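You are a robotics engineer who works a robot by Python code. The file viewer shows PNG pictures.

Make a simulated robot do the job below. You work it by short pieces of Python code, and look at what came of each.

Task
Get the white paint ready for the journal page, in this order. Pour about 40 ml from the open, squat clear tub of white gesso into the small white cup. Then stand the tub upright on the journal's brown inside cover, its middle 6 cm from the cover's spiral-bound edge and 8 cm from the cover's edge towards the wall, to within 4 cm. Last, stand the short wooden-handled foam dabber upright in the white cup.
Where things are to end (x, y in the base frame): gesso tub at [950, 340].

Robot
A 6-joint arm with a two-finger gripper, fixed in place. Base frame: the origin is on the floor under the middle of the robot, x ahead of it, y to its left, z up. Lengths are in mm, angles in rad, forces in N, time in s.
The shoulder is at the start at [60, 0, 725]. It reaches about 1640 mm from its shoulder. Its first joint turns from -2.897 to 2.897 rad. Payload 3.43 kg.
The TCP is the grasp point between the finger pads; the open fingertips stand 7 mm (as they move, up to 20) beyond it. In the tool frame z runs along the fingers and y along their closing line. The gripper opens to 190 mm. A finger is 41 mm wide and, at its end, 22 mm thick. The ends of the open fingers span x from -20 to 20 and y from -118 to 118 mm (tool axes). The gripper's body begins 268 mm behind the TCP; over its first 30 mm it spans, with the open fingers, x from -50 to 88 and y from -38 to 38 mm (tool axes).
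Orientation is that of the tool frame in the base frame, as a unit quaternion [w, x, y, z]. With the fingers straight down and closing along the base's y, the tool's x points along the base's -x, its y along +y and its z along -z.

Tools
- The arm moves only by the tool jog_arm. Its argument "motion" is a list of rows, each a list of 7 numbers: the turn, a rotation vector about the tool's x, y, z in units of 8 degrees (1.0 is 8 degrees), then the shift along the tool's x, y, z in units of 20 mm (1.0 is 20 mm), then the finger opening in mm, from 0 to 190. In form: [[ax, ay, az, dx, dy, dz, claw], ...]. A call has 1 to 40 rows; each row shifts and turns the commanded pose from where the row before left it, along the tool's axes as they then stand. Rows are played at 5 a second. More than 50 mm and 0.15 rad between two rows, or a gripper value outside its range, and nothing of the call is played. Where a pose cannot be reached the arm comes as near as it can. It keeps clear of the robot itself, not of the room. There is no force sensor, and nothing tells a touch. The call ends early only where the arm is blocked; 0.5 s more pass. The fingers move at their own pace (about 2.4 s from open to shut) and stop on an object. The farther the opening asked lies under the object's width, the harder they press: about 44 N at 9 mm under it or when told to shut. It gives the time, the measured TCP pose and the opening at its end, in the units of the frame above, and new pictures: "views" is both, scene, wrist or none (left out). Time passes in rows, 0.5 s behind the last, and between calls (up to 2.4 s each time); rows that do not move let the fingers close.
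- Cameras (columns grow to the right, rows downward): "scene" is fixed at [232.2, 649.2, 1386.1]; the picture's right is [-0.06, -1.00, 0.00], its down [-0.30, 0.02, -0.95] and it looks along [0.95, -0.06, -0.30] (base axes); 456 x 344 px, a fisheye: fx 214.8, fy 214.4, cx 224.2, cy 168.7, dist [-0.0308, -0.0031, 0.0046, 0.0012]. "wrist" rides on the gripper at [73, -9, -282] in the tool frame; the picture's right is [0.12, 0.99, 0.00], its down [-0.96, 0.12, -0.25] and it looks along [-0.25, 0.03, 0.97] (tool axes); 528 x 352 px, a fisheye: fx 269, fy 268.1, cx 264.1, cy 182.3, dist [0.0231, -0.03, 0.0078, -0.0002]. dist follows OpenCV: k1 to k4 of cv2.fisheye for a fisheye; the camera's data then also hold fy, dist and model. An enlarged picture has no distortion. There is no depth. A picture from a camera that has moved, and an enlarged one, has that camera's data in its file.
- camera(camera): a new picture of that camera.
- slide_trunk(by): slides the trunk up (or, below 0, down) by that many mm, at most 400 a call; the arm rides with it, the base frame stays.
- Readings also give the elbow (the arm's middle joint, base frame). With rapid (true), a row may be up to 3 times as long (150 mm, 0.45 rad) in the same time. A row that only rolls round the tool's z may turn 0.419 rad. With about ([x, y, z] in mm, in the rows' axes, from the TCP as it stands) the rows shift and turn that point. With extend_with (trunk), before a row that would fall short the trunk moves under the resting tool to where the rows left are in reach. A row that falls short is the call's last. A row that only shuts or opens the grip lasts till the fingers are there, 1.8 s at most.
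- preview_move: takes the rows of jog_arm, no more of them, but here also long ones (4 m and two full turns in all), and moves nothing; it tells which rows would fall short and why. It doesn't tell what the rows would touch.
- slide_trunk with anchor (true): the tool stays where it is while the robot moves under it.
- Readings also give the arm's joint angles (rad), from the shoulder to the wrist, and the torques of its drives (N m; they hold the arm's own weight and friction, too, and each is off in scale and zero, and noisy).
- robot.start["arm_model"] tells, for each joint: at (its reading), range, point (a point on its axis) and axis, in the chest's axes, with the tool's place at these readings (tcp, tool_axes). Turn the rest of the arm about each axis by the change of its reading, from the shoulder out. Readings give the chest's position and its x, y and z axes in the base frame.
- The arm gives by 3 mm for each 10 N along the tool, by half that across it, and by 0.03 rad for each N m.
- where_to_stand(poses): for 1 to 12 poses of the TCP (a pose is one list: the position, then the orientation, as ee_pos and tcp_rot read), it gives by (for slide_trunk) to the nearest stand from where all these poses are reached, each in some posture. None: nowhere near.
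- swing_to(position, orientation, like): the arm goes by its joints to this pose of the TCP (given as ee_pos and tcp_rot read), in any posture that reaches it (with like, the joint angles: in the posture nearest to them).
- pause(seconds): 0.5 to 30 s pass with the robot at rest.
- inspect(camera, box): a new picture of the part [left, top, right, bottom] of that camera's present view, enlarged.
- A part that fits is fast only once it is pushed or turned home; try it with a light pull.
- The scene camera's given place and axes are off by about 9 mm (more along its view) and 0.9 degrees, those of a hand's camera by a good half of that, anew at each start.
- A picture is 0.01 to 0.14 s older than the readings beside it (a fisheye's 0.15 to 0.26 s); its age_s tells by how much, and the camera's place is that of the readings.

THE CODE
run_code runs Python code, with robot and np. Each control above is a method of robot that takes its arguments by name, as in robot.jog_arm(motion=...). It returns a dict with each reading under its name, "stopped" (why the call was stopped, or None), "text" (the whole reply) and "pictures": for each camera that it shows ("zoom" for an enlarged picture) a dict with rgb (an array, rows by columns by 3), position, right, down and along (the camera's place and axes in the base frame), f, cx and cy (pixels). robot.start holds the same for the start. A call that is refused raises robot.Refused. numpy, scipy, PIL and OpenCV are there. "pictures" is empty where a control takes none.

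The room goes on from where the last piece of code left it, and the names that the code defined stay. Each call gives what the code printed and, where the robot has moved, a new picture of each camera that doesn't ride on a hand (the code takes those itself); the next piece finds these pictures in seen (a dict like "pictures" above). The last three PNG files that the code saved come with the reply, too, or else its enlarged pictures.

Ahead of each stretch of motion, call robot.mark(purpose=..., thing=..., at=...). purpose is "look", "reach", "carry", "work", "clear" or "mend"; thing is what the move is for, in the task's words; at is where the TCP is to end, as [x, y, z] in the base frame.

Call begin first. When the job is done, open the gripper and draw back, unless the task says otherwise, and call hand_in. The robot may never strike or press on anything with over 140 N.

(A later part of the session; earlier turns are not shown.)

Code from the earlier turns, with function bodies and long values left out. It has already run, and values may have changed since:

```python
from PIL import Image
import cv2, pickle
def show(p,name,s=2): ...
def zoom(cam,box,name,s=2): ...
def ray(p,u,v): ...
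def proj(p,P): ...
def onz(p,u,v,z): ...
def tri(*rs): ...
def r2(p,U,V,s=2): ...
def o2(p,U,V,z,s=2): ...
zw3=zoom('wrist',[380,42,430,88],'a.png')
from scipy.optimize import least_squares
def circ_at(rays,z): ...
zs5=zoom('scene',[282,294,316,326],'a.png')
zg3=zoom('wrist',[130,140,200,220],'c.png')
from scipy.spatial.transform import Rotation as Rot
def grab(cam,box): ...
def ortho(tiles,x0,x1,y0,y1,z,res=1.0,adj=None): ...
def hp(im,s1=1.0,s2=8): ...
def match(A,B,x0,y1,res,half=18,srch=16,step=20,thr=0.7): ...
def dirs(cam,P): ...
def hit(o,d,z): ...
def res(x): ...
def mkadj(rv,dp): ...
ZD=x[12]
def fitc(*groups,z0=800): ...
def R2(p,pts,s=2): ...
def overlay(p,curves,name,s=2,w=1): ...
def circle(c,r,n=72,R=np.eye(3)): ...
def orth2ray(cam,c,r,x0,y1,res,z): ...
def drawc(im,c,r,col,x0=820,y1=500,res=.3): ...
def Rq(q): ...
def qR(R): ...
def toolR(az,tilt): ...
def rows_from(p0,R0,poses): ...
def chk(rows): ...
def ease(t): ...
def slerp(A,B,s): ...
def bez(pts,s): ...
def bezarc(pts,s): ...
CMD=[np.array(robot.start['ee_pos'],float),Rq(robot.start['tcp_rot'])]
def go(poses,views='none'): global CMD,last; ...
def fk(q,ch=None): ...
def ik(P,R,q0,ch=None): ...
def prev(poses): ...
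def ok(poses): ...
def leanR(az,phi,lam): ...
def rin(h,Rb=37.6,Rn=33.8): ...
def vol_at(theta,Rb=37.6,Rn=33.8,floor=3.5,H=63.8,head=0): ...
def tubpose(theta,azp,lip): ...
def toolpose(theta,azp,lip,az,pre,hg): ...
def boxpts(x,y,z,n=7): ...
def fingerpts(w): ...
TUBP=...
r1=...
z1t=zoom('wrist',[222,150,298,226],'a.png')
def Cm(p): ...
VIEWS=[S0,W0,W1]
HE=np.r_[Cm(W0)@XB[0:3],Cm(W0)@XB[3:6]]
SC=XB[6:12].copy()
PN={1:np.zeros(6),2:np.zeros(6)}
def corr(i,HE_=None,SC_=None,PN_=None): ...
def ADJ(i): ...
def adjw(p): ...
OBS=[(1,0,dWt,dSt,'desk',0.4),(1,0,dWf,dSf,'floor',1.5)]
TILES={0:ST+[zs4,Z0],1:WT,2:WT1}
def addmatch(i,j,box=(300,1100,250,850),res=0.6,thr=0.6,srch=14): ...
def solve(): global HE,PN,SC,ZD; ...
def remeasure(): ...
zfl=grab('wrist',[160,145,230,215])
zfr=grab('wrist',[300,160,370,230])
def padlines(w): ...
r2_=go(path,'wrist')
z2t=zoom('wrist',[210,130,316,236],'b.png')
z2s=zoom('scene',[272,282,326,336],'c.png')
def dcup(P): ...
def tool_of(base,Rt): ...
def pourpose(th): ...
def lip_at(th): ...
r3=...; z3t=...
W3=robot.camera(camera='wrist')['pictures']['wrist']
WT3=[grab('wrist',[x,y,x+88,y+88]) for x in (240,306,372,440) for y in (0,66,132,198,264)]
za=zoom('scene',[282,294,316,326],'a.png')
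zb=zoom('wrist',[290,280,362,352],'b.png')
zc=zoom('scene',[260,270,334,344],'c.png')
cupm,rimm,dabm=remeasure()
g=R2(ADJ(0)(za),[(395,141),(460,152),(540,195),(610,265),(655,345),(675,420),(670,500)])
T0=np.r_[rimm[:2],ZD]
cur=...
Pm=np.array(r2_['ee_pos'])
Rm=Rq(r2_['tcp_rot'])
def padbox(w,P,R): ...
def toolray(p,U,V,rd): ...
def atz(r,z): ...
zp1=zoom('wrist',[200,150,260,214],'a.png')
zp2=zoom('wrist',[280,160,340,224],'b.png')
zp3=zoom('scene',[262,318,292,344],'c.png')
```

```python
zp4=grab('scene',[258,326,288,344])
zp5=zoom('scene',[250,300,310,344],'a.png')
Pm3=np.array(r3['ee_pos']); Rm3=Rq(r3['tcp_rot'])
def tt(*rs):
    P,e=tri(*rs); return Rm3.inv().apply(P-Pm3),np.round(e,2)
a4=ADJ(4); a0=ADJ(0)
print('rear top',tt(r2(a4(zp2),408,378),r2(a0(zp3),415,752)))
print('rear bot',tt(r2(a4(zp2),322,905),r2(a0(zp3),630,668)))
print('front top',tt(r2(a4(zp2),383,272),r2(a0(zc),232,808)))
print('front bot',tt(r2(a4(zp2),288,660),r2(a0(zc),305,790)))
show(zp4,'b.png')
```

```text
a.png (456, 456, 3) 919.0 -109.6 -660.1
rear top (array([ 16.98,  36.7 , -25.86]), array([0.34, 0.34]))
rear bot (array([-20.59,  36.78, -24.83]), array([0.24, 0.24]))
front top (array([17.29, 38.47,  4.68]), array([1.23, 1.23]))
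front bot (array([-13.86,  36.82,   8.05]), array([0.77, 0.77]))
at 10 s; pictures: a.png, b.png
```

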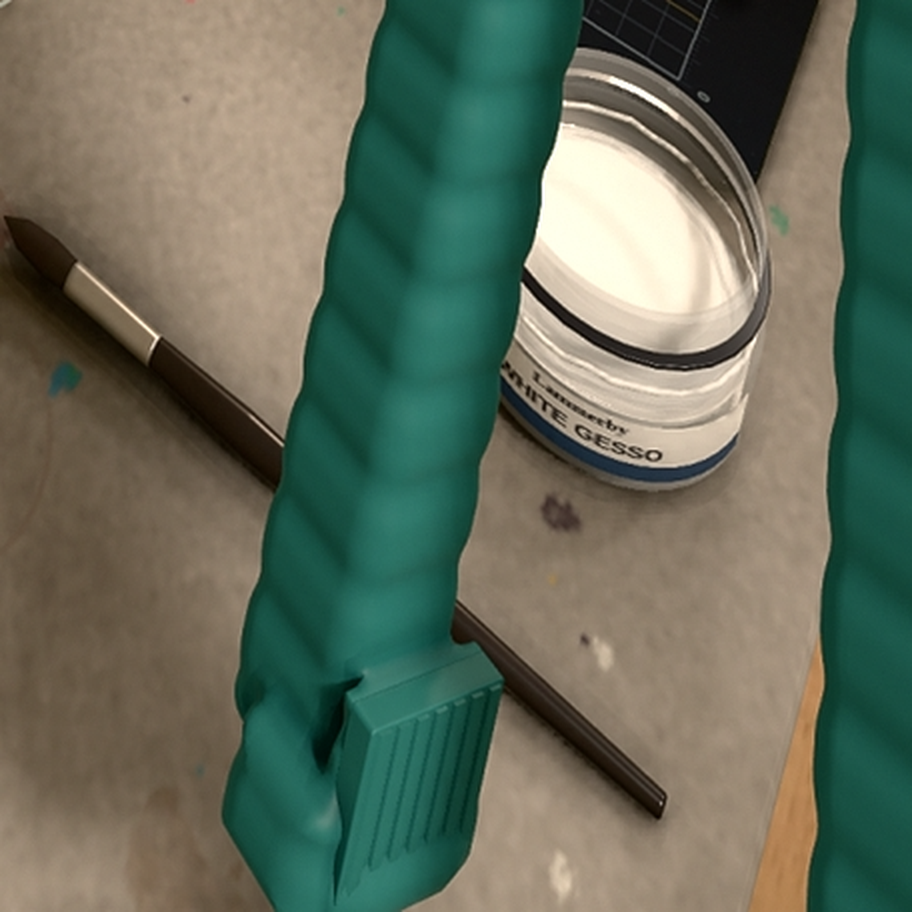

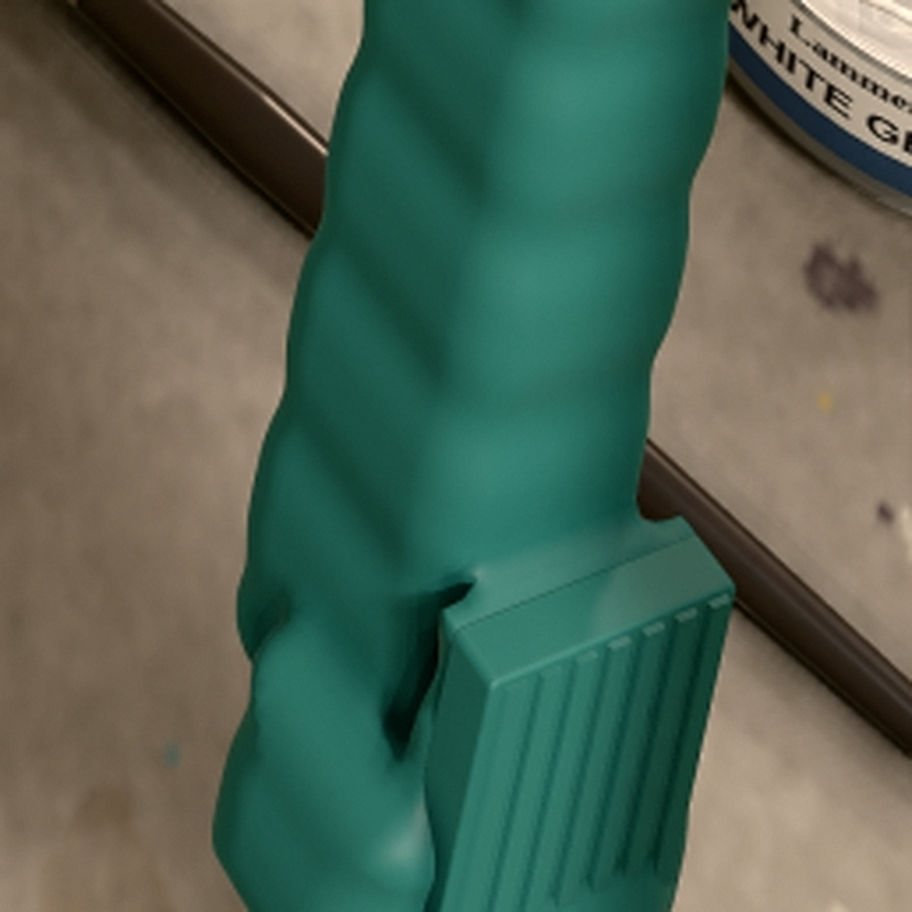

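```python
PADOBS=[]  # (view, zoom, U, V, sx, sy)
for v,zm,U,V,sx,sy in [(4,zp2,408,378,1,1),(4,zp2,322,905,-1,1),(4,zp1,527,402,1,-1),(4,zp1,483,936,-1,-1),(0,zp3,415,752,1,1),(0,zp3,630,668,-1,1)]:
    PADOBS.append((v,r2(zm,U,V)[1],sx,sy))
PADP=np.array([18.8,35.5,-25.5])
def solve():
    global HE,SC,PN,ZD,PADP
    ids=list(range(1,len(VIEWS)))
    def un(x): return x[:6],x[6:12],{k:x[16+6*n:22+6*n] for n,k in enumerate(ids)},x[12],x[13:16]
    def f(x,parts=False):
        h,s,pn,zd,pad=un(x); out=[]
        for i,j,di,dj,kind,sg in OBS:
            zz=zd if kind=='desk' else 0
            (ri,ti),(rj,tj)=corr(i,h,s,pn),corr(j,h,s,pn)
            e=(hit(VIEWS[i]['position']+ti,Rot.from_rotvec(ri).apply(di),zz)-hit(VIEWS[j]['position']+tj,Rot.from_rotvec(rj).apply(dj),zz))[:,:2].ravel()
            if parts: print(i,j,kind,round(np.median(np.abs(e)),2),end='; ')
            e=e/sg; out.append(np.sign(e)*np.sqrt(np.log1p(e*e))*min(1,np.sqrt(120/len(e))))
        c4=VIEWS[4]['position']
        for v,d,sx,sy in PADOBS:
            P=Pm3+Rm3.apply(pad*[sx,sy,1]); P=c4+Rot.from_rotvec(pn[4][:3]).apply(P-c4)+pn[4][3:]
            rv,tv=corr(v,h,s,pn); e=np.cross(P-VIEWS[v]['position']-tv,Rot.from_rotvec(rv).apply(d)); out.append(e/0.35)
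            if parts: print('pad',round(np.linalg.norm(e),2),end='; ')
        out+= [[(pad[2]+25.5)/2],h[:3]/0.005,h[3:]/3,s[:3]/0.009,s[3:]/6]+[np.r_[pn[k][:3]/0.0015,pn[k][3:]/0.6] for k in ids]
        return np.concatenate(out)
    x0=np.r_[HE,SC,ZD,PADP,np.concatenate([PN.get(k,np.zeros(6)) for k in ids])]
    sc=np.r_[[.01]*3,[5]*3,[.01]*3,[5]*3,[5]*4,np.tile([.01]*3+[5]*3,len(ids))]
    s=least_squares(f,x0,x_scale=sc); HE,SC,PN,ZD,PADP=un(s.x); f(s.x,True)
    sd=np.sqrt(np.diag(np.linalg.inv(s.jac.T@s.jac)))
    print('\nHE',np.degrees(HE[:3]),HE[3:],'sd',np.degrees(sd[:3]),sd[3:6]); print('SC',np.degrees(SC[:3]),SC[3:],'ZD',round(ZD,2),round(sd[12],2),'pad',PADP)
    for k in ids: print(k,np.degrees(PN[k][:3]),PN[k][3:])
solve(); cupm,rimm,dabm=remeasure()
ringpts_s=[(310,492),(370,555),(440,605),(540,630),(620,615),(668,570),(684,500)]
ringpts_w=[(480,383),(405,460),(372,530),(352,640),(358,740),(385,820)]
print('ring now',fitc(R2(ADJ(0)(za),ringpts_s),R2(ADJ(4)(zb),ringpts_w)))
print('ring before',fitc(R2(ADJ(1)(zw3),[(580,272),(500,293),(420,345),(350,435),(312,560),(320,660),(365,745),(440,797),(530,810),(620,790),(690,748)]),R2(ADJ(0)(zs5),[(212,215),(206,270),(225,345),(270,425),(340,500),(420,550),(510,569),(590,553),(635,505),(650,445)])))
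```

```text
1 0 desk 0.14; 1 0 floor 0.35; 2 1 desk 0.09; 2 0 desk 0.09; 3 1 desk 0.08; 3 0 desk 0.09; 4 1 desk 0.09; 4 0 desk 0.09; 4 3 desk 0.07; pad 0.48; pad 0.41; pad 0.22; pad 0.24; pad 0.38; pad 0.54; 
HE [0.39 0.25 0.11] [-1.33 -4.47  2.22] sd [0.04 0.05 0.07] [0.26 0.31 0.74]
SC [-0.67  0.13 -0.43] [ 3.1   2.04 -8.11] ZD 760.01 0.49 pad [ 18.55  35.53 -26.49]
1 [ 0.09 -0.1  -0.02] [0.24 0.53 0.43]
2 [-0.05  0.01 -0.01] [-0.14 -0.45  0.75]
3 [-0.06 -0.06  0.03] [-0.3   1.05 -0.87]
4 [ 0.12  0.09 -0.06] [ 0.17 -1.15 -0.11]
cup rim (array([406.81, 544.28, 815.12,  37.16]), np.float64(0.3880934803777541))
tub rim (array([589.69, 384.25, 823.88,  35.8 ]), np.float64(0.28584631548195893))
inner rim (array([589.65, 384.17]), np.float64(33.36182260320629), np.float64(0.2506754280584657))
liq (array([589.75, 384.67, 788.96,  37.72]), np.float64(0.22679779185474616))
liq bottom (array([589.1, 385.8]), np.float64(37.97286941024088), np.float64(0.17148445270450735))
body bottom (array([588.88, 386.4 ]), np.float64(40.0993346950405), np.float64(0.16220861976110806))
cup bottom (array([405.75, 545.27]), np.float64(30.082836904697754), np.float64(0.11480913676530308))
dab top (array([576.34, 610.22, 843.89]), [1.0014152768928422, 0.4506155150625969, 0.5904576406063606])
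dab base (array([576.82, 610.65]), np.float64(13.742232661202866), np.float64(0.2648016680689634))
ring now (array([580.  , 382.22, 809.75,  38.1 ]), np.float64(0.23676512696368354))
ring before (array([589.65, 384.45, 811.1 ,  38.77]), np.float64(0.40252029768229813))
at 10 s; pictures: none, as the robot has not moved
```

```python
T0=np.array([580.3,382.9,ZD]); CUP=np.array([406.6,544.3,ZD]); ZR=815.1
AZ=150; HG=23.5; RG=toolR(AZ,0); PG=T0+[0,0,HG]
bias=np.array([1.3,1.7,0.2]); GR=66.0
TB=np.array([0,0,HG]); TR=RG.inv()
azp=-30; pp=np.array([np.cos(np.radians(azp)),np.sin(np.radians(azp)),0])
def tool_of(base,Rt):
    R=Rt*TR.inv(); return base-R.apply(TB)-bias,R,GR
n=14; p0=CMD[0].copy(); R0=CMD[1]; path=[]
for i in range(n):
    s=ease((i+1)/n)
    path.append((bezarc([p0,p0+[90,-55,10],PG-bias+[0,0,110],PG-bias],s),slerp(R0,RG,ease(s/0.8)),float(72+40*ease(min(1,(i+2)/6)))))
def dtub(P,c): 
    r=np.linalg.norm(P[:,:2]-c[:2],axis=1); return np.hypot(np.maximum(r-40.2,0),np.maximum(P[:,2]-824,0)).min()
print([(round(dtub(P+bias+R.apply(fingerpts(g)),T0)),round(dcup(P+bias+R.apply(fingerpts(g)))),round(g)) for P,R,g in path])
print(chk(rows_from(*CMD,path)))
Bl=T0+[0,0,25]; B1,Rt1=pourpose(38); carry=[]; info=[]
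m=14
for i in range(m):
    s=ease((i+1)/m)
    base=bezarc([Bl,Bl+[-15,15,85],B1+[45,-30,55],B1],s); Rt=slerp(Rot.identity(),Rt1,ease((s-0.08)/0.85))
    carry.append(tool_of(base,Rt)); P,R,_=carry[-1]
    info.append((round(base[2]-ZD),round(np.degrees(Rt.magnitude())),round(dcup(base+Rt.apply(TUBP))),round(dcup(P+R.apply(fingerpts(79))))))
print(info)
later=[tool_of(*pourpose(th)) for th in (44,50,56,62,38)]
print([(round(dcup((lambda a:a[0]+a[1].apply(TUBP))(pourpose(th))),1),round(dcup(l[0]+l[1].apply(fingerpts(79))),1)) for th,l in zip((44,50,56,62),later)])
end=[tool_of(np.array([600,420,870.]),Rot.identity()),tool_of(np.array([957,352,830.]),Rot.identity()),tool_of(np.array([957,352,770.]),Rot.identity())]
print(prev(path+carry+later+end)['text'])
q=last['joint angles']
for P,R,g in [path[-1],carry[6],carry[-1],later[3],end[-1]]:
    q,e=ik(P,R,q); pts=fk(q)[2]; print(P.round(0),q,round(e,2),'elbow',pts[3].round(0),'wrist',pts[5].round(0))
```

```text
[(115, 31, 82), (105, 37, 92), (93, 46, 102), (80, 61, 109), (66, 80, 112), (51, 99, 112), (39, 118, 112), (30, 136, 112), (19, 152, 112), (15, 164, 112), (16, 170, 112), (16, 173, 112), (16, 173, 112), (15, 173, 112)]
n 14 max step 27.7 mm 0.155 rad
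[(30, 0, 158, 172), (43, 0, 152, 165), (59, 0, 137, 151), (75, 2, 117, 131), (88, 6, 94, 107), (98, 12, 74, 85), (105, 19, 64, 69), (109, 26, 55, 60), (109, 32, 36, 47), (106, 36, 29, 42), (100, 38, 22, 36), (92, 38, 14, 34), (84, 38, 8, 36), (80, 38, 8, 37)]
[(np.float64(8.1), np.float64(36.5)), (np.float64(8.3), np.float64(36.2)), (np.float64(8.7), np.float64(36.0)), (np.float64(10.5), np.float64(36.9))]
every row is in reach
[579. 381. 783.] [-0.63  0.18  0.    1.91  0.    1.05  1.16] 0.0 elbow [ 202.  104. 1412.] wrist [ 579.  381. 1198.]
[475. 473. 887.] [-0.66  0.18  0.    1.75  0.31  1.36  1.09] 0.0 elbow [ 196.  104. 1413.] wrist [ 590.  407. 1281.]
[350. 575. 859.] [-0.72  0.24  0.    1.86  0.64  1.34  1.  ] 0.0 elbow [ 220.  139. 1402.] wrist [ 571.  447. 1186.]
[350. 575. 858.] [-0.57  0.39  0.    1.92  0.9   1.55  0.72] 0.0 elbow [ 322.  168. 1362.] wrist [ 667.  391. 1053.]
[956. 350. 793.] [-0.37  0.62  0.    1.17  0.    1.35  0.9 ] 0.0 elbow [ 480.  164. 1272.] wrist [ 956.  350. 1208.]
at 10 s; pictures: scene
```

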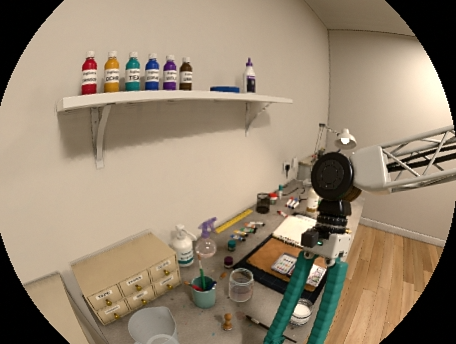

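```python
n=15; path=[]
for i in range(n):
    s=ease((i+1)/n)
    path.append((bezarc([p0,p0+[90,-55,10],PG-bias+[0,0,110],PG-bias],s),slerp(R0,RG,ease((i+1)/12.5)),float(72+40*min(1,(i+1)/4))))
print([(round(dtub(P+bias+R.apply(fingerpts(g)),T0))) for P,R,g in path])
path+=[(PG-bias,RG,GR),(PG-bias,RG,GR)]
t=prev(path)['text']; print(t)
if 'every row' in t:
    robot.mark(purpose='mend',thing='gesso tub',at=[float(a) for a in PG])
    r4=go(path,'wrist'); show(r4['pictures']['wrist'],'a.png')
    z4t=zoom('wrist',[205,120,325,240],'b.png')
    z4s=zoom('scene',[272,282,326,336],'c.png')
```

```text
[116, 109, 100, 89, 74, 58, 44, 33, 22, 15, 16, 16, 16, 15, 15]
every row is in reach
n 17 max step 26.0 mm 0.095 rad
t: 15.2
ee_pos: [580.3, 382.9, 783.5]
tcp_rot: [-0.001, 0.26, 0.966, -0.002]
grip_width: 79.9
joint angles: [-0.634, 0.187, 0.0, 1.902, 0.0, 1.054, 1.159]
joint torques: [-3.65, -40.83, 2.08, -15.05, -0.93, 0.42, 0.22]
elbow: [204.5, 106.2, 1410.1]
joints allow a turn about the tool's z of: [1.745, -4.189]
trunk travel left (down, up): [-100.0, 140.0]
chest position: [0.3, -0.4, 724.6]
chest axes: [[1.0, 0.0, 0.0], [0.0, 1.0, -0.0002], [0.0, 0.0002, 1.0]]
err [1.3  1.7  0.19] [-0.19, 0.17, -0.13]
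b.png (528, 528, 3) 1141.1 259.6 274.3
c.png (456, 456, 3) 814.6 -163.1 -491.2
at 15 s; pictures: scene, a.png, b.png, c.png
```

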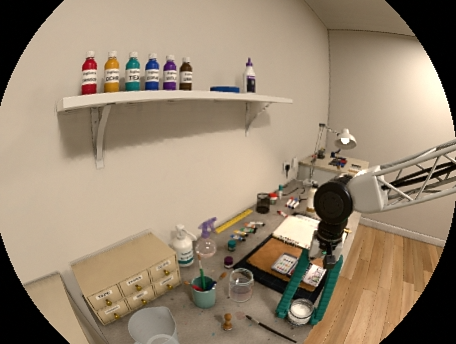

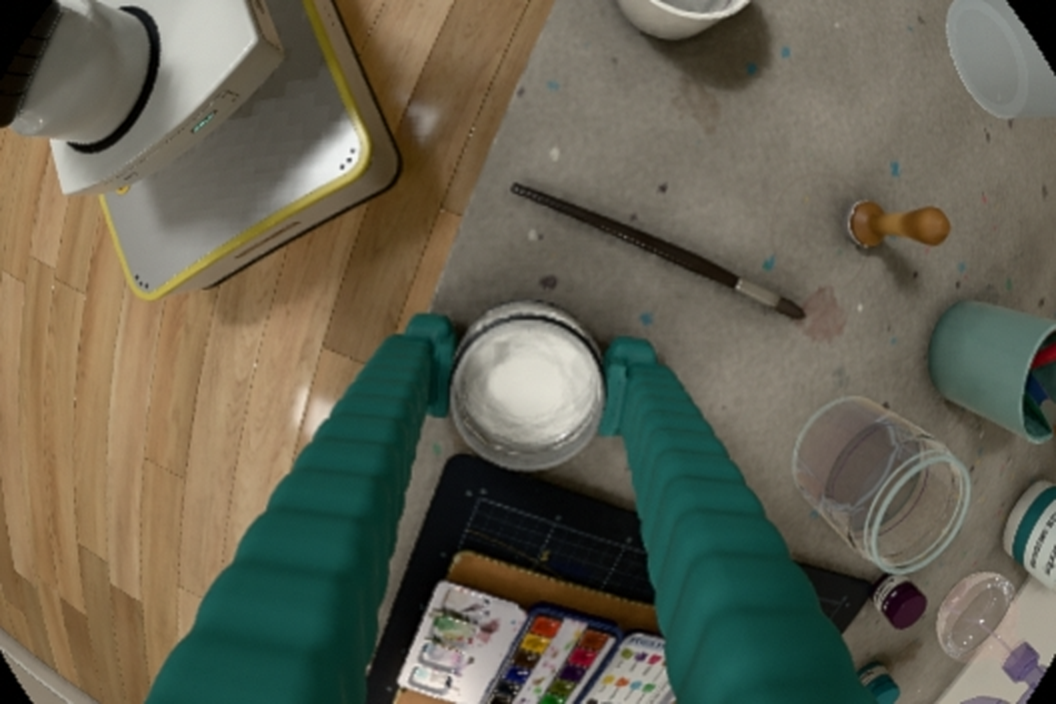

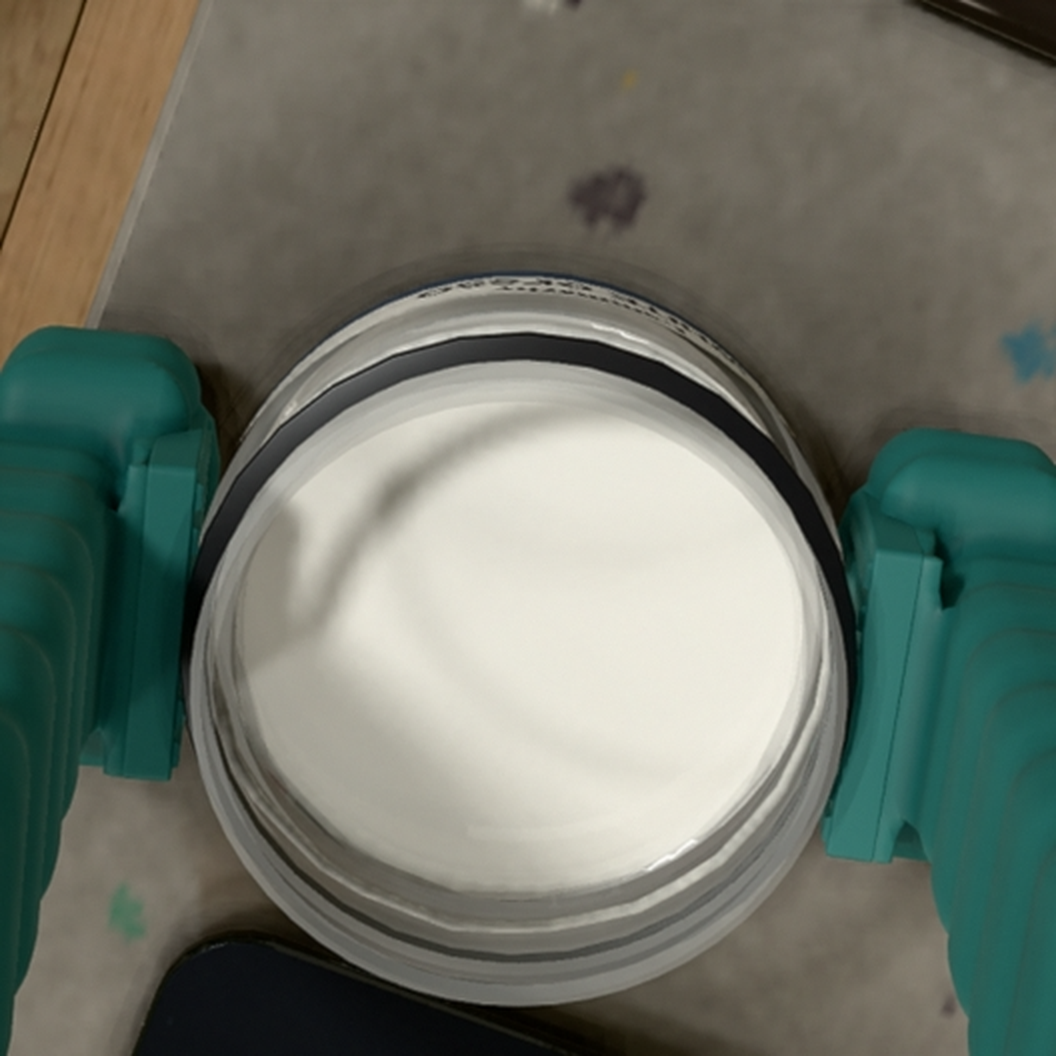

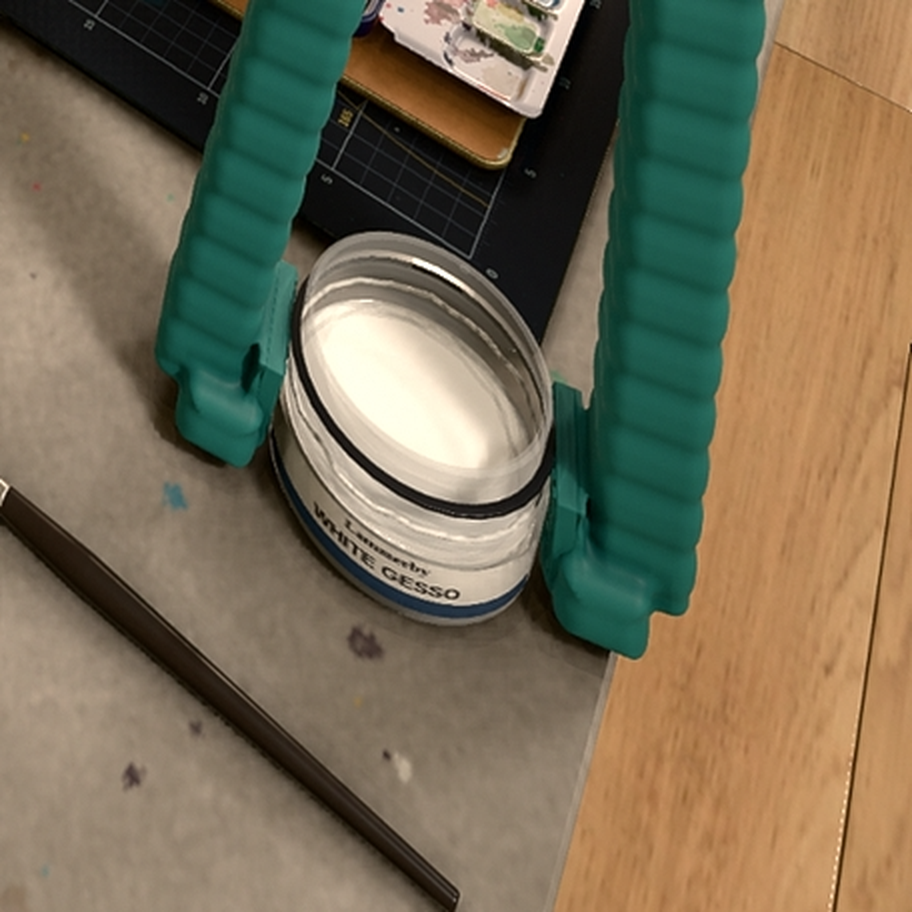

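```python
rimp=[(190,680),(222,540),(310,425),(420,373),(530,360),(660,392),(770,480),(835,600),(848,700),(810,840),(700,955),(520,1005),(350,960),(235,840)]
print('rim',circ_at(R2(adjw(z4t),rimp),ZD+63.9))
path=[(PG-bias+[0,0,h],RG,GR) for h in (4,12,20)]
robot.mark(purpose='carry',thing='gesso tub',at=[float(a) for a in carry[-1][0]+bias])
r5=go(path)
z5t=zoom('wrist',[205,120,325,240],'b.png')
z5s=zoom('scene',[272,282,326,336],'c.png')
def shift(A,B,box,s=14):
    x0,y0,x1,y1=box; a=hp(A['rgb'])[y0:y1,x0:x1]; b=hp(B['rgb'])[y0-s:y1+s,x0-s:x1+s]
    m=cv2.matchTemplate(b,a,cv2.TM_CCOEFF_NORMED); _,mx,_,(j,i)=cv2.minMaxLoc(m)
    if 0<i<2*s and 0<j<2*s:
        j=j+0.5*(m[i,j-1]-m[i,j+1])/(m[i,j-1]-2*m[i,j]+m[i,j+1]); jj=int(round(j)); i=i+0.5*(m[i-1,jj]-m[i+1,jj])/(m[i-1,jj]-2*m[i,jj]+m[i+1,jj])
    return round(j-s,2),round(i-s,2),round(mx,2)
print(shift(z4t,z5t,(150,150,380,230)),shift(z4t,z5t,(170,420,360,495)),shift(z4t,z5t,(20,200,90,390)))
```

```text
rim (array([577.79, 382.35]), np.float64(36.47381124061043), np.float64(0.46093457441321006))
n 3 max step 8.0 mm 0.000 rad
t: 16.3
ee_pos: [581.0, 382.6, 805.5]
tcp_rot: [-0.001, 0.26, 0.966, -0.001]
grip_width: 79.9
joint angles: [-0.634, 0.175, 0.0, 1.873, 0.0, 1.096, 1.161]
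joint torques: [-4.98, -40.63, 1.61, -18.27, -0.82, 0.68, 0.16]
elbow: [195.7, 99.7, 1413.6]
joints allow a turn about the tool's z of: [1.745, -4.189]
trunk travel left (down, up): [-100.0, 140.0]
chest position: [0.4, -0.3, 724.6]
chest axes: [[1.0, 0.0, -0.0001], [0.0, 1.0, -0.0002], [0.0001, 0.0002, 1.0]]
err [2.   1.4  2.19] [-0.08, 0.14, -0.13]
b.png (528, 528, 3) 1141.1 259.6 274.3
c.png (456, 456, 3) 814.6 -163.1 -491.2
(np.float32(-0.04), np.float32(0.02), 0.98) (np.float32(0.26), np.float32(-0.14), 0.92) (np.float32(0.01), np.float32(-0.03), 0.99)
at 16 s; pictures: scene, b.png, c.png
```

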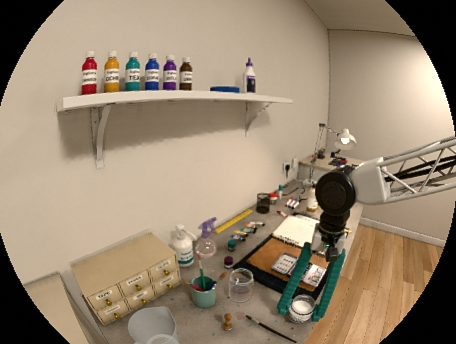

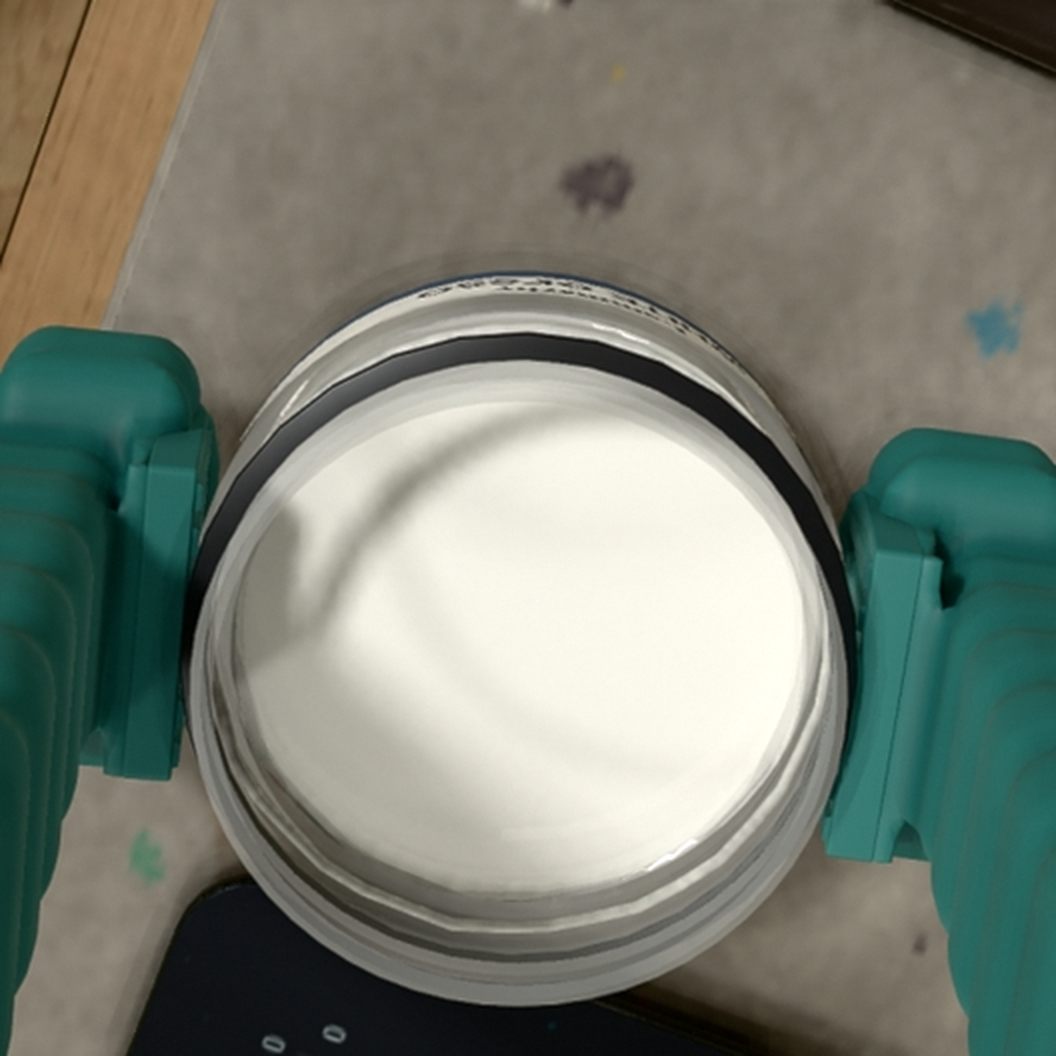

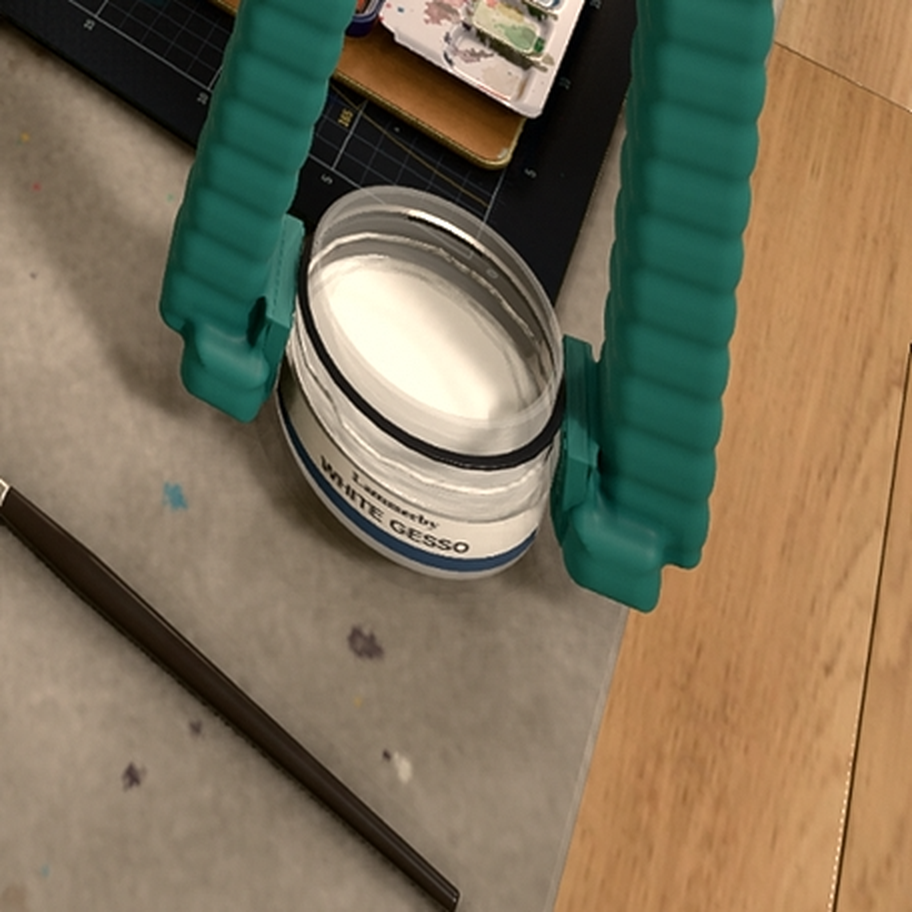

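```python
Pm=np.array(r4['ee_pos']); Rm=Rq(r4['tcp_rot'])
rimp=[(193,700),(530,379),(660,408),(400,398),(846,700),(810,840),(700,955),(520,1005),(350,960),(235,840)]
rims_=[(330,248),(375,232),(430,245),(485,285),(530,345),(552,400)]
print('wrist',circ_at(R2(adjw(z4t),rimp),ZD+63.9),'scene',circ_at(R2(ADJ(0)(z4s),rims_),ZD+63.9))
c=circ_at(R2(adjw(z4t),rimp),ZD+63.9)[0]; T1=np.r_[c,ZD]
cur=[(circle(T1+[0,0,h],r,144),col) for h,r,col in [(4,40.1,'red'),(29,37.7,'lime'),(51,38.8,'cyan'),(63.9,35.8,'magenta'),(63.9,33.4,'blue')]]
overlay(adjw(z4t),cur,'a.png'); overlay(ADJ(0)(z4s),cur,'b.png')
```

```text
wrist (array([578.83, 382.21]), np.float64(35.862788708459334), np.float64(0.16110535053838498)) scene (array([578.9 , 384.24]), np.float64(36.04403948675081), np.float64(0.6726526174727895))
at 16 s; pictures: a.png, b.png
```

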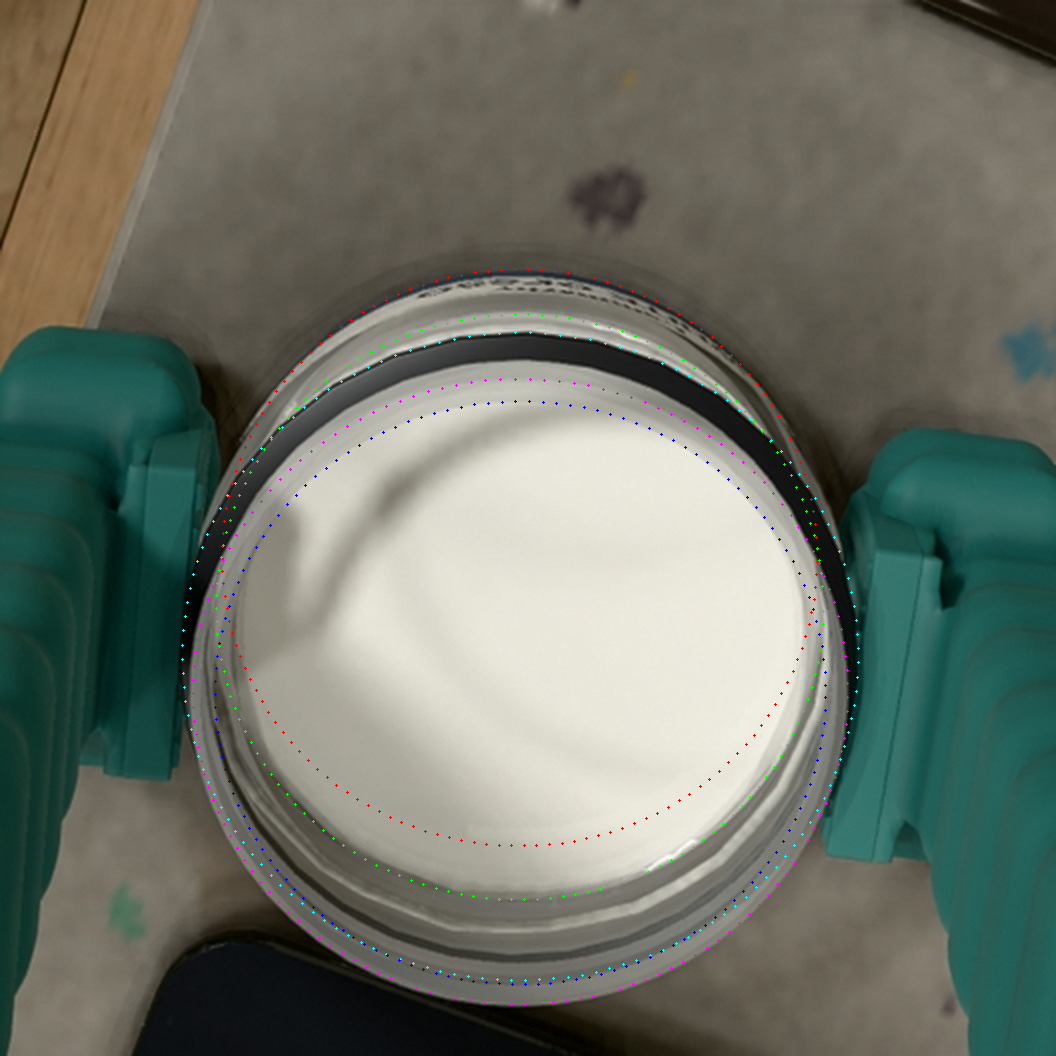

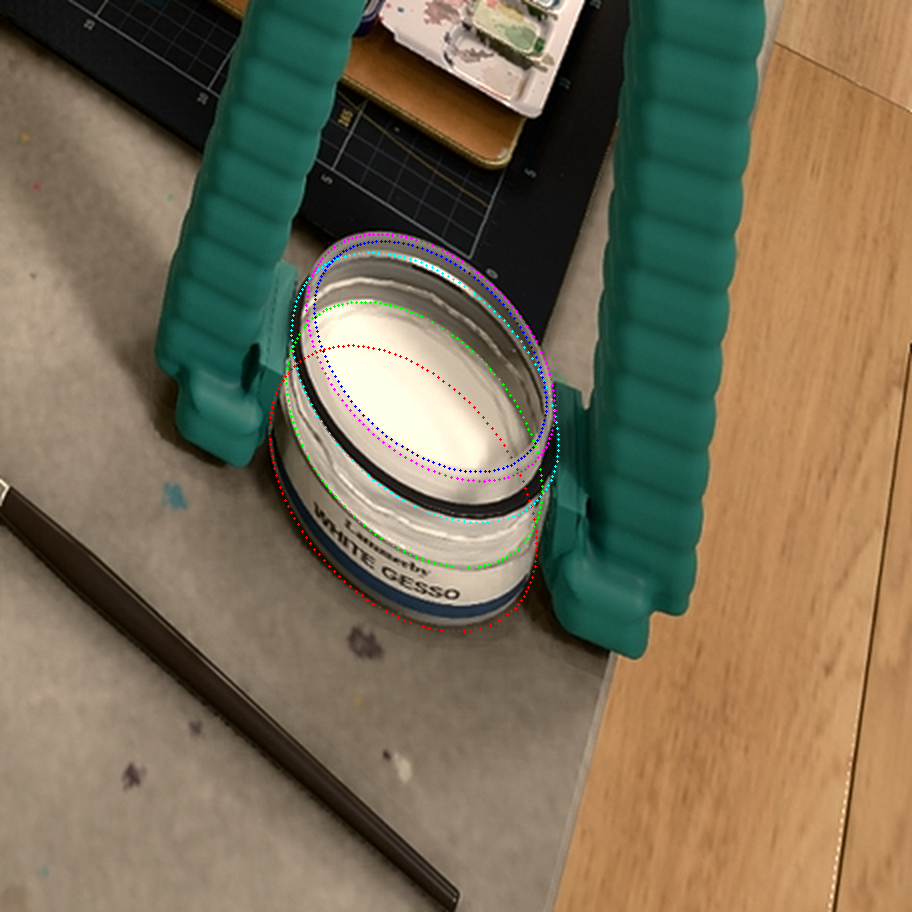

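```python
TB=Rm.inv().apply(T1-Pm); TR=Rm.inv(); print(TB)
bias=np.array([1.3,1.7,0.5])
Bl=CMD[0]+bias+CMD[1].apply(TB); Rt0=CMD[1]*TR; B1,Rt1=pourpose(38); carry=[]; info=[]
m=15
for i in range(m):
    s=ease((i+1)/m)
    base=bezarc([Bl,Bl+[-15,15,90],B1+[45,-30,58],B1],s); Rt=slerp(Rt0,Rt1,ease((s-0.05)/0.92))
    carry.append(tool_of(base,Rt)); P,R,_=carry[-1]
    info.append((round(base[2]-ZD),round(np.degrees(Rt.magnitude())),round(dcup(base+Rt.apply(TUBP))),round(dcup(P+R.apply(fingerpts(79))))))
print(info)
later=[tool_of(*pourpose(th)) for th in (44,50,56,62,38)]
t=prev(carry+later)['text']; print(t)
if 'every row' in t and min(a[2] for a in info)>=7:
    robot.mark(purpose='carry',thing='gesso tub',at=[float(a) for a in carry[-1][0]+bias])
    r6=go(carry,'wrist'); show(r6['pictures']['wrist'],'a.png')
    z6t=zoom('wrist',[205,120,325,240],'b.png')
    print(shift(z4t,z6t,(150,150,380,230)),shift(z4t,z6t,(20,200,90,390)))
    z6s=grab('scene',[120,190,360,344]); Image.fromarray(z6s['rgb']).crop((170,276,350,456)).resize((1080,1080),Image.LANCZOS).save('c.png')
```

```text
[ 0.91 -1.24 23.5 ]
[(25, 0, 158, 172), (36, 0, 153, 167), (52, 0, 141, 156), (68, 2, 123, 138), (82, 5, 102, 116), (94, 10, 82, 94), (103, 15, 67, 76), (108, 21, 62, 66), (111, 27, 50, 55), (110, 32, 35, 46), (106, 35, 29, 41), (99, 37, 22, 35), (91, 38, 13, 34), (84, 38, 8, 36), (80, 38, 8, 36)]
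every row is in reach
n 15 max step 32.8 mm 0.108 rad
t: 19.8
ee_pos: [351.7, 577.4, 858.2]
tcp_rot: [-0.315, 0.245, 0.913, 0.083]
grip_width: 79.9
joint angles: [-0.719, 0.241, 0.0, 1.854, 0.639, 1.347, 1.0]
joint torques: [-5.42, -46.11, 2.79, -16.7, 0.67, 1.11, 0.17]
elbow: [223.0, 140.0, 1399.0]
joints allow a turn about the tool's z of: [1.92, -4.014]
trunk travel left (down, up): [-100.0, 140.0]
chest position: [0.4, -0.3, 724.6]
chest axes: [[1.0, 0.0, -0.0001], [0.0, 1.0, -0.0002], [0.0001, 0.0002, 1.0]]
err [0.87 1.81 0.39] [0.09, -0.08, -0.04]
b.png (528, 528, 3) 1141.1 259.6 274.3
(np.float32(0.24), np.float32(-0.23), 0.91) (np.float32(-0.12), np.float32(0.26), 0.81)
at 20 s; pictures: scene, a.png, b.png, c.png
```

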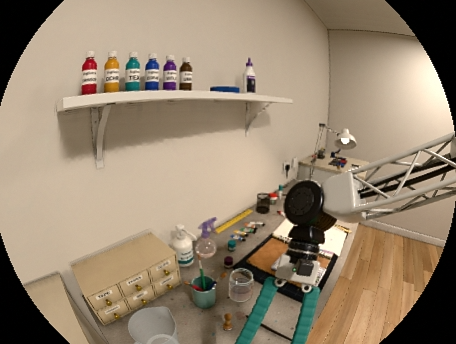

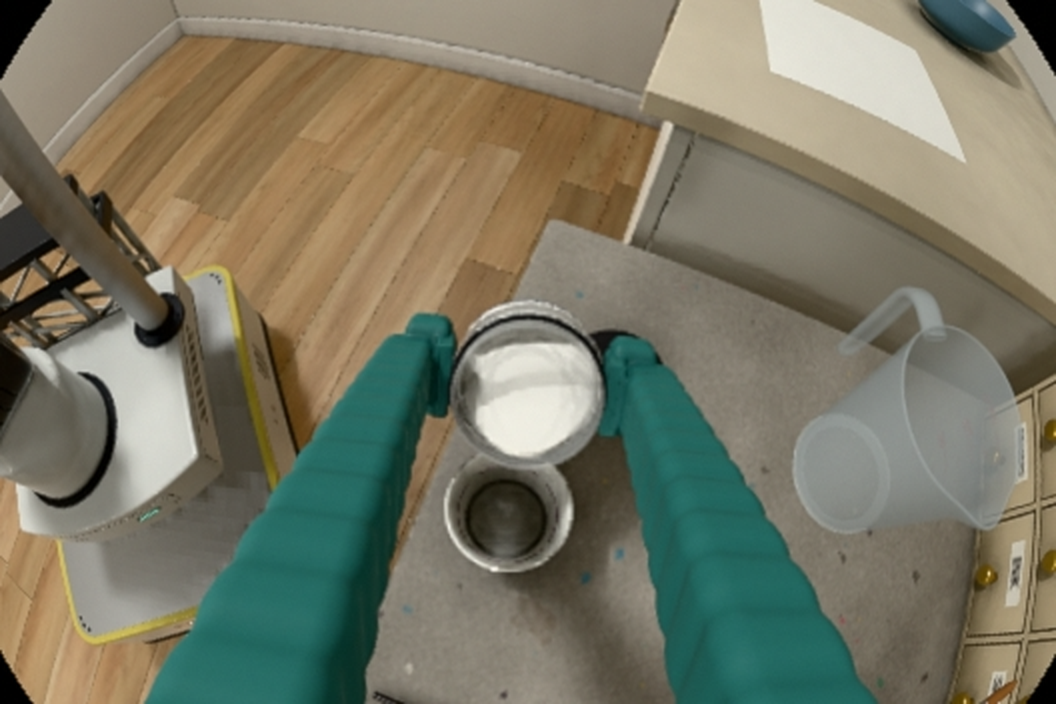

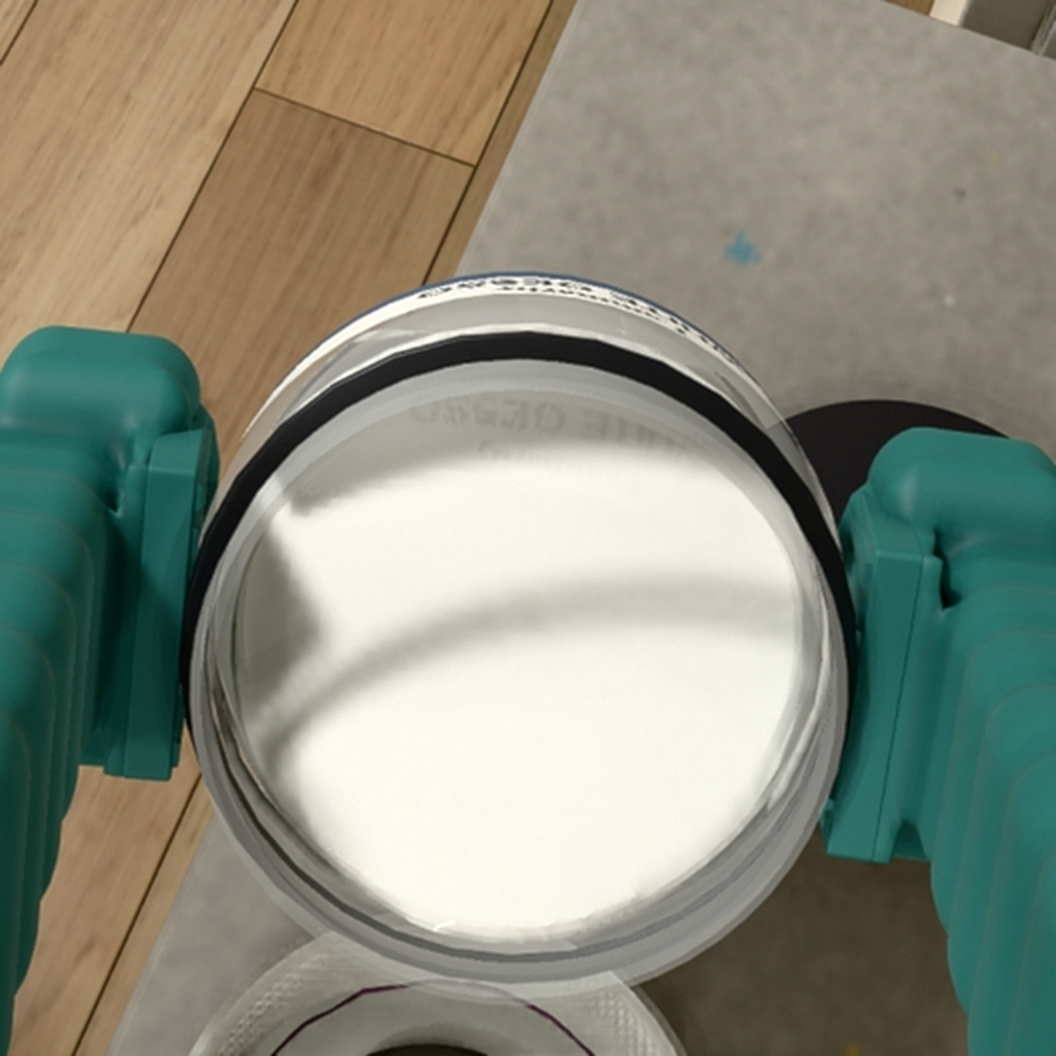

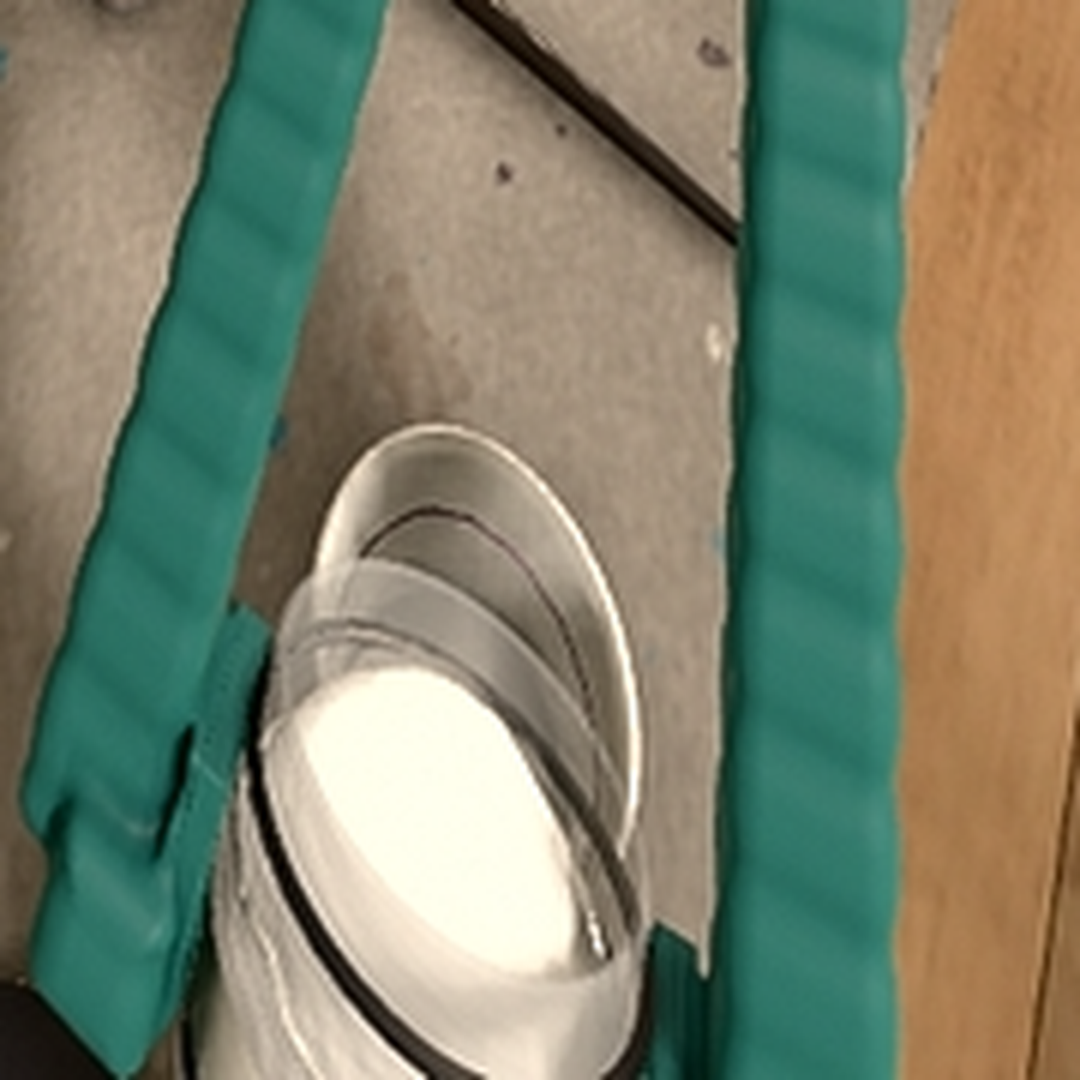

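```python
def tubnow(rd):
    P=np.array(rd['ee_pos']); R=Rq(rd['tcp_rot']); return P+R.apply(TB),R*TR
def rin(h,Rb=37.8,Rn=33.4): return np.interp(h,[0,36,46,64],[Rb,Rb,Rn,Rn])
def liqline(rd,V):
    b,Rt=tubnow(rd); hs=np.linspace(3,63.9,200); up=Rt.inv().apply([0,0,1]); s=np.hypot(up[0],up[1]); r=rin(hs)
    def vol(zl):
        x0=np.clip((hs*up[2]-zl)/s/r,-1,1); return np.trapezoid(r*r*(np.arccos(x0)-x0*np.sqrt(1-x0*x0)),hs)/1000
    from scipy.optimize import brentq
    zl=brentq(lambda z_:vol(z_)-V,-50,70); x0=(hs*up[2]-zl)/s; k=np.abs(x0)<=r; e=-up[:2]/s; t=np.array([-e[1],e[0]]); y=np.sqrt(r[k]**2-x0[k]**2)
    P=np.r_[np.c_[np.outer(x0[k],e)+np.outer(y,t),hs[k]],np.c_[np.outer(x0[k],e)-np.outer(y,t),hs[k]]]
    return b+Rt.apply(P[::3]), zl-(63.9*up[2]-33.4*s)
V0=np.pi*37.8**2*26/1000
b,Rt=tubnow(r6); lipw=b+Rt.apply(pp*35+[0,0,63.9]); print('lip',lipw,lipw-CUP,np.degrees(Rt.magnitude()),V0)
z6t=grab('wrist',[205,120,325,240]); z6c=grab('wrist',[214,212,294,292])
L,head=liqline(r6,V0); print('head',head)
overlay(adjw(z6t),[(L,'red')],'a.png')
overlay(adjw(z6c),[(circle(CUP+[0,0,55.1],37.2),'magenta'),(circle(CUP+[0,0,4],28),'red'),(np.c_[np.full(20,lipw[0]),np.full(20,lipw[1]),np.linspace(764,lipw[2],20)],'blue')],'b.png')
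z6s=grab('scene',[120,190,360,344]); Image.fromarray(z6s['rgb']).crop((170,276,350,456)).resize((1080,1080),Image.LANCZOS).save('c.png')
```

```text
lip [395.8  550.33 869.09] [-10.8    6.03 109.08] 37.97647560699735 116.70966442603623
head -6.258642958978825
at 20 s; pictures: a.png, b.png, c.png
```

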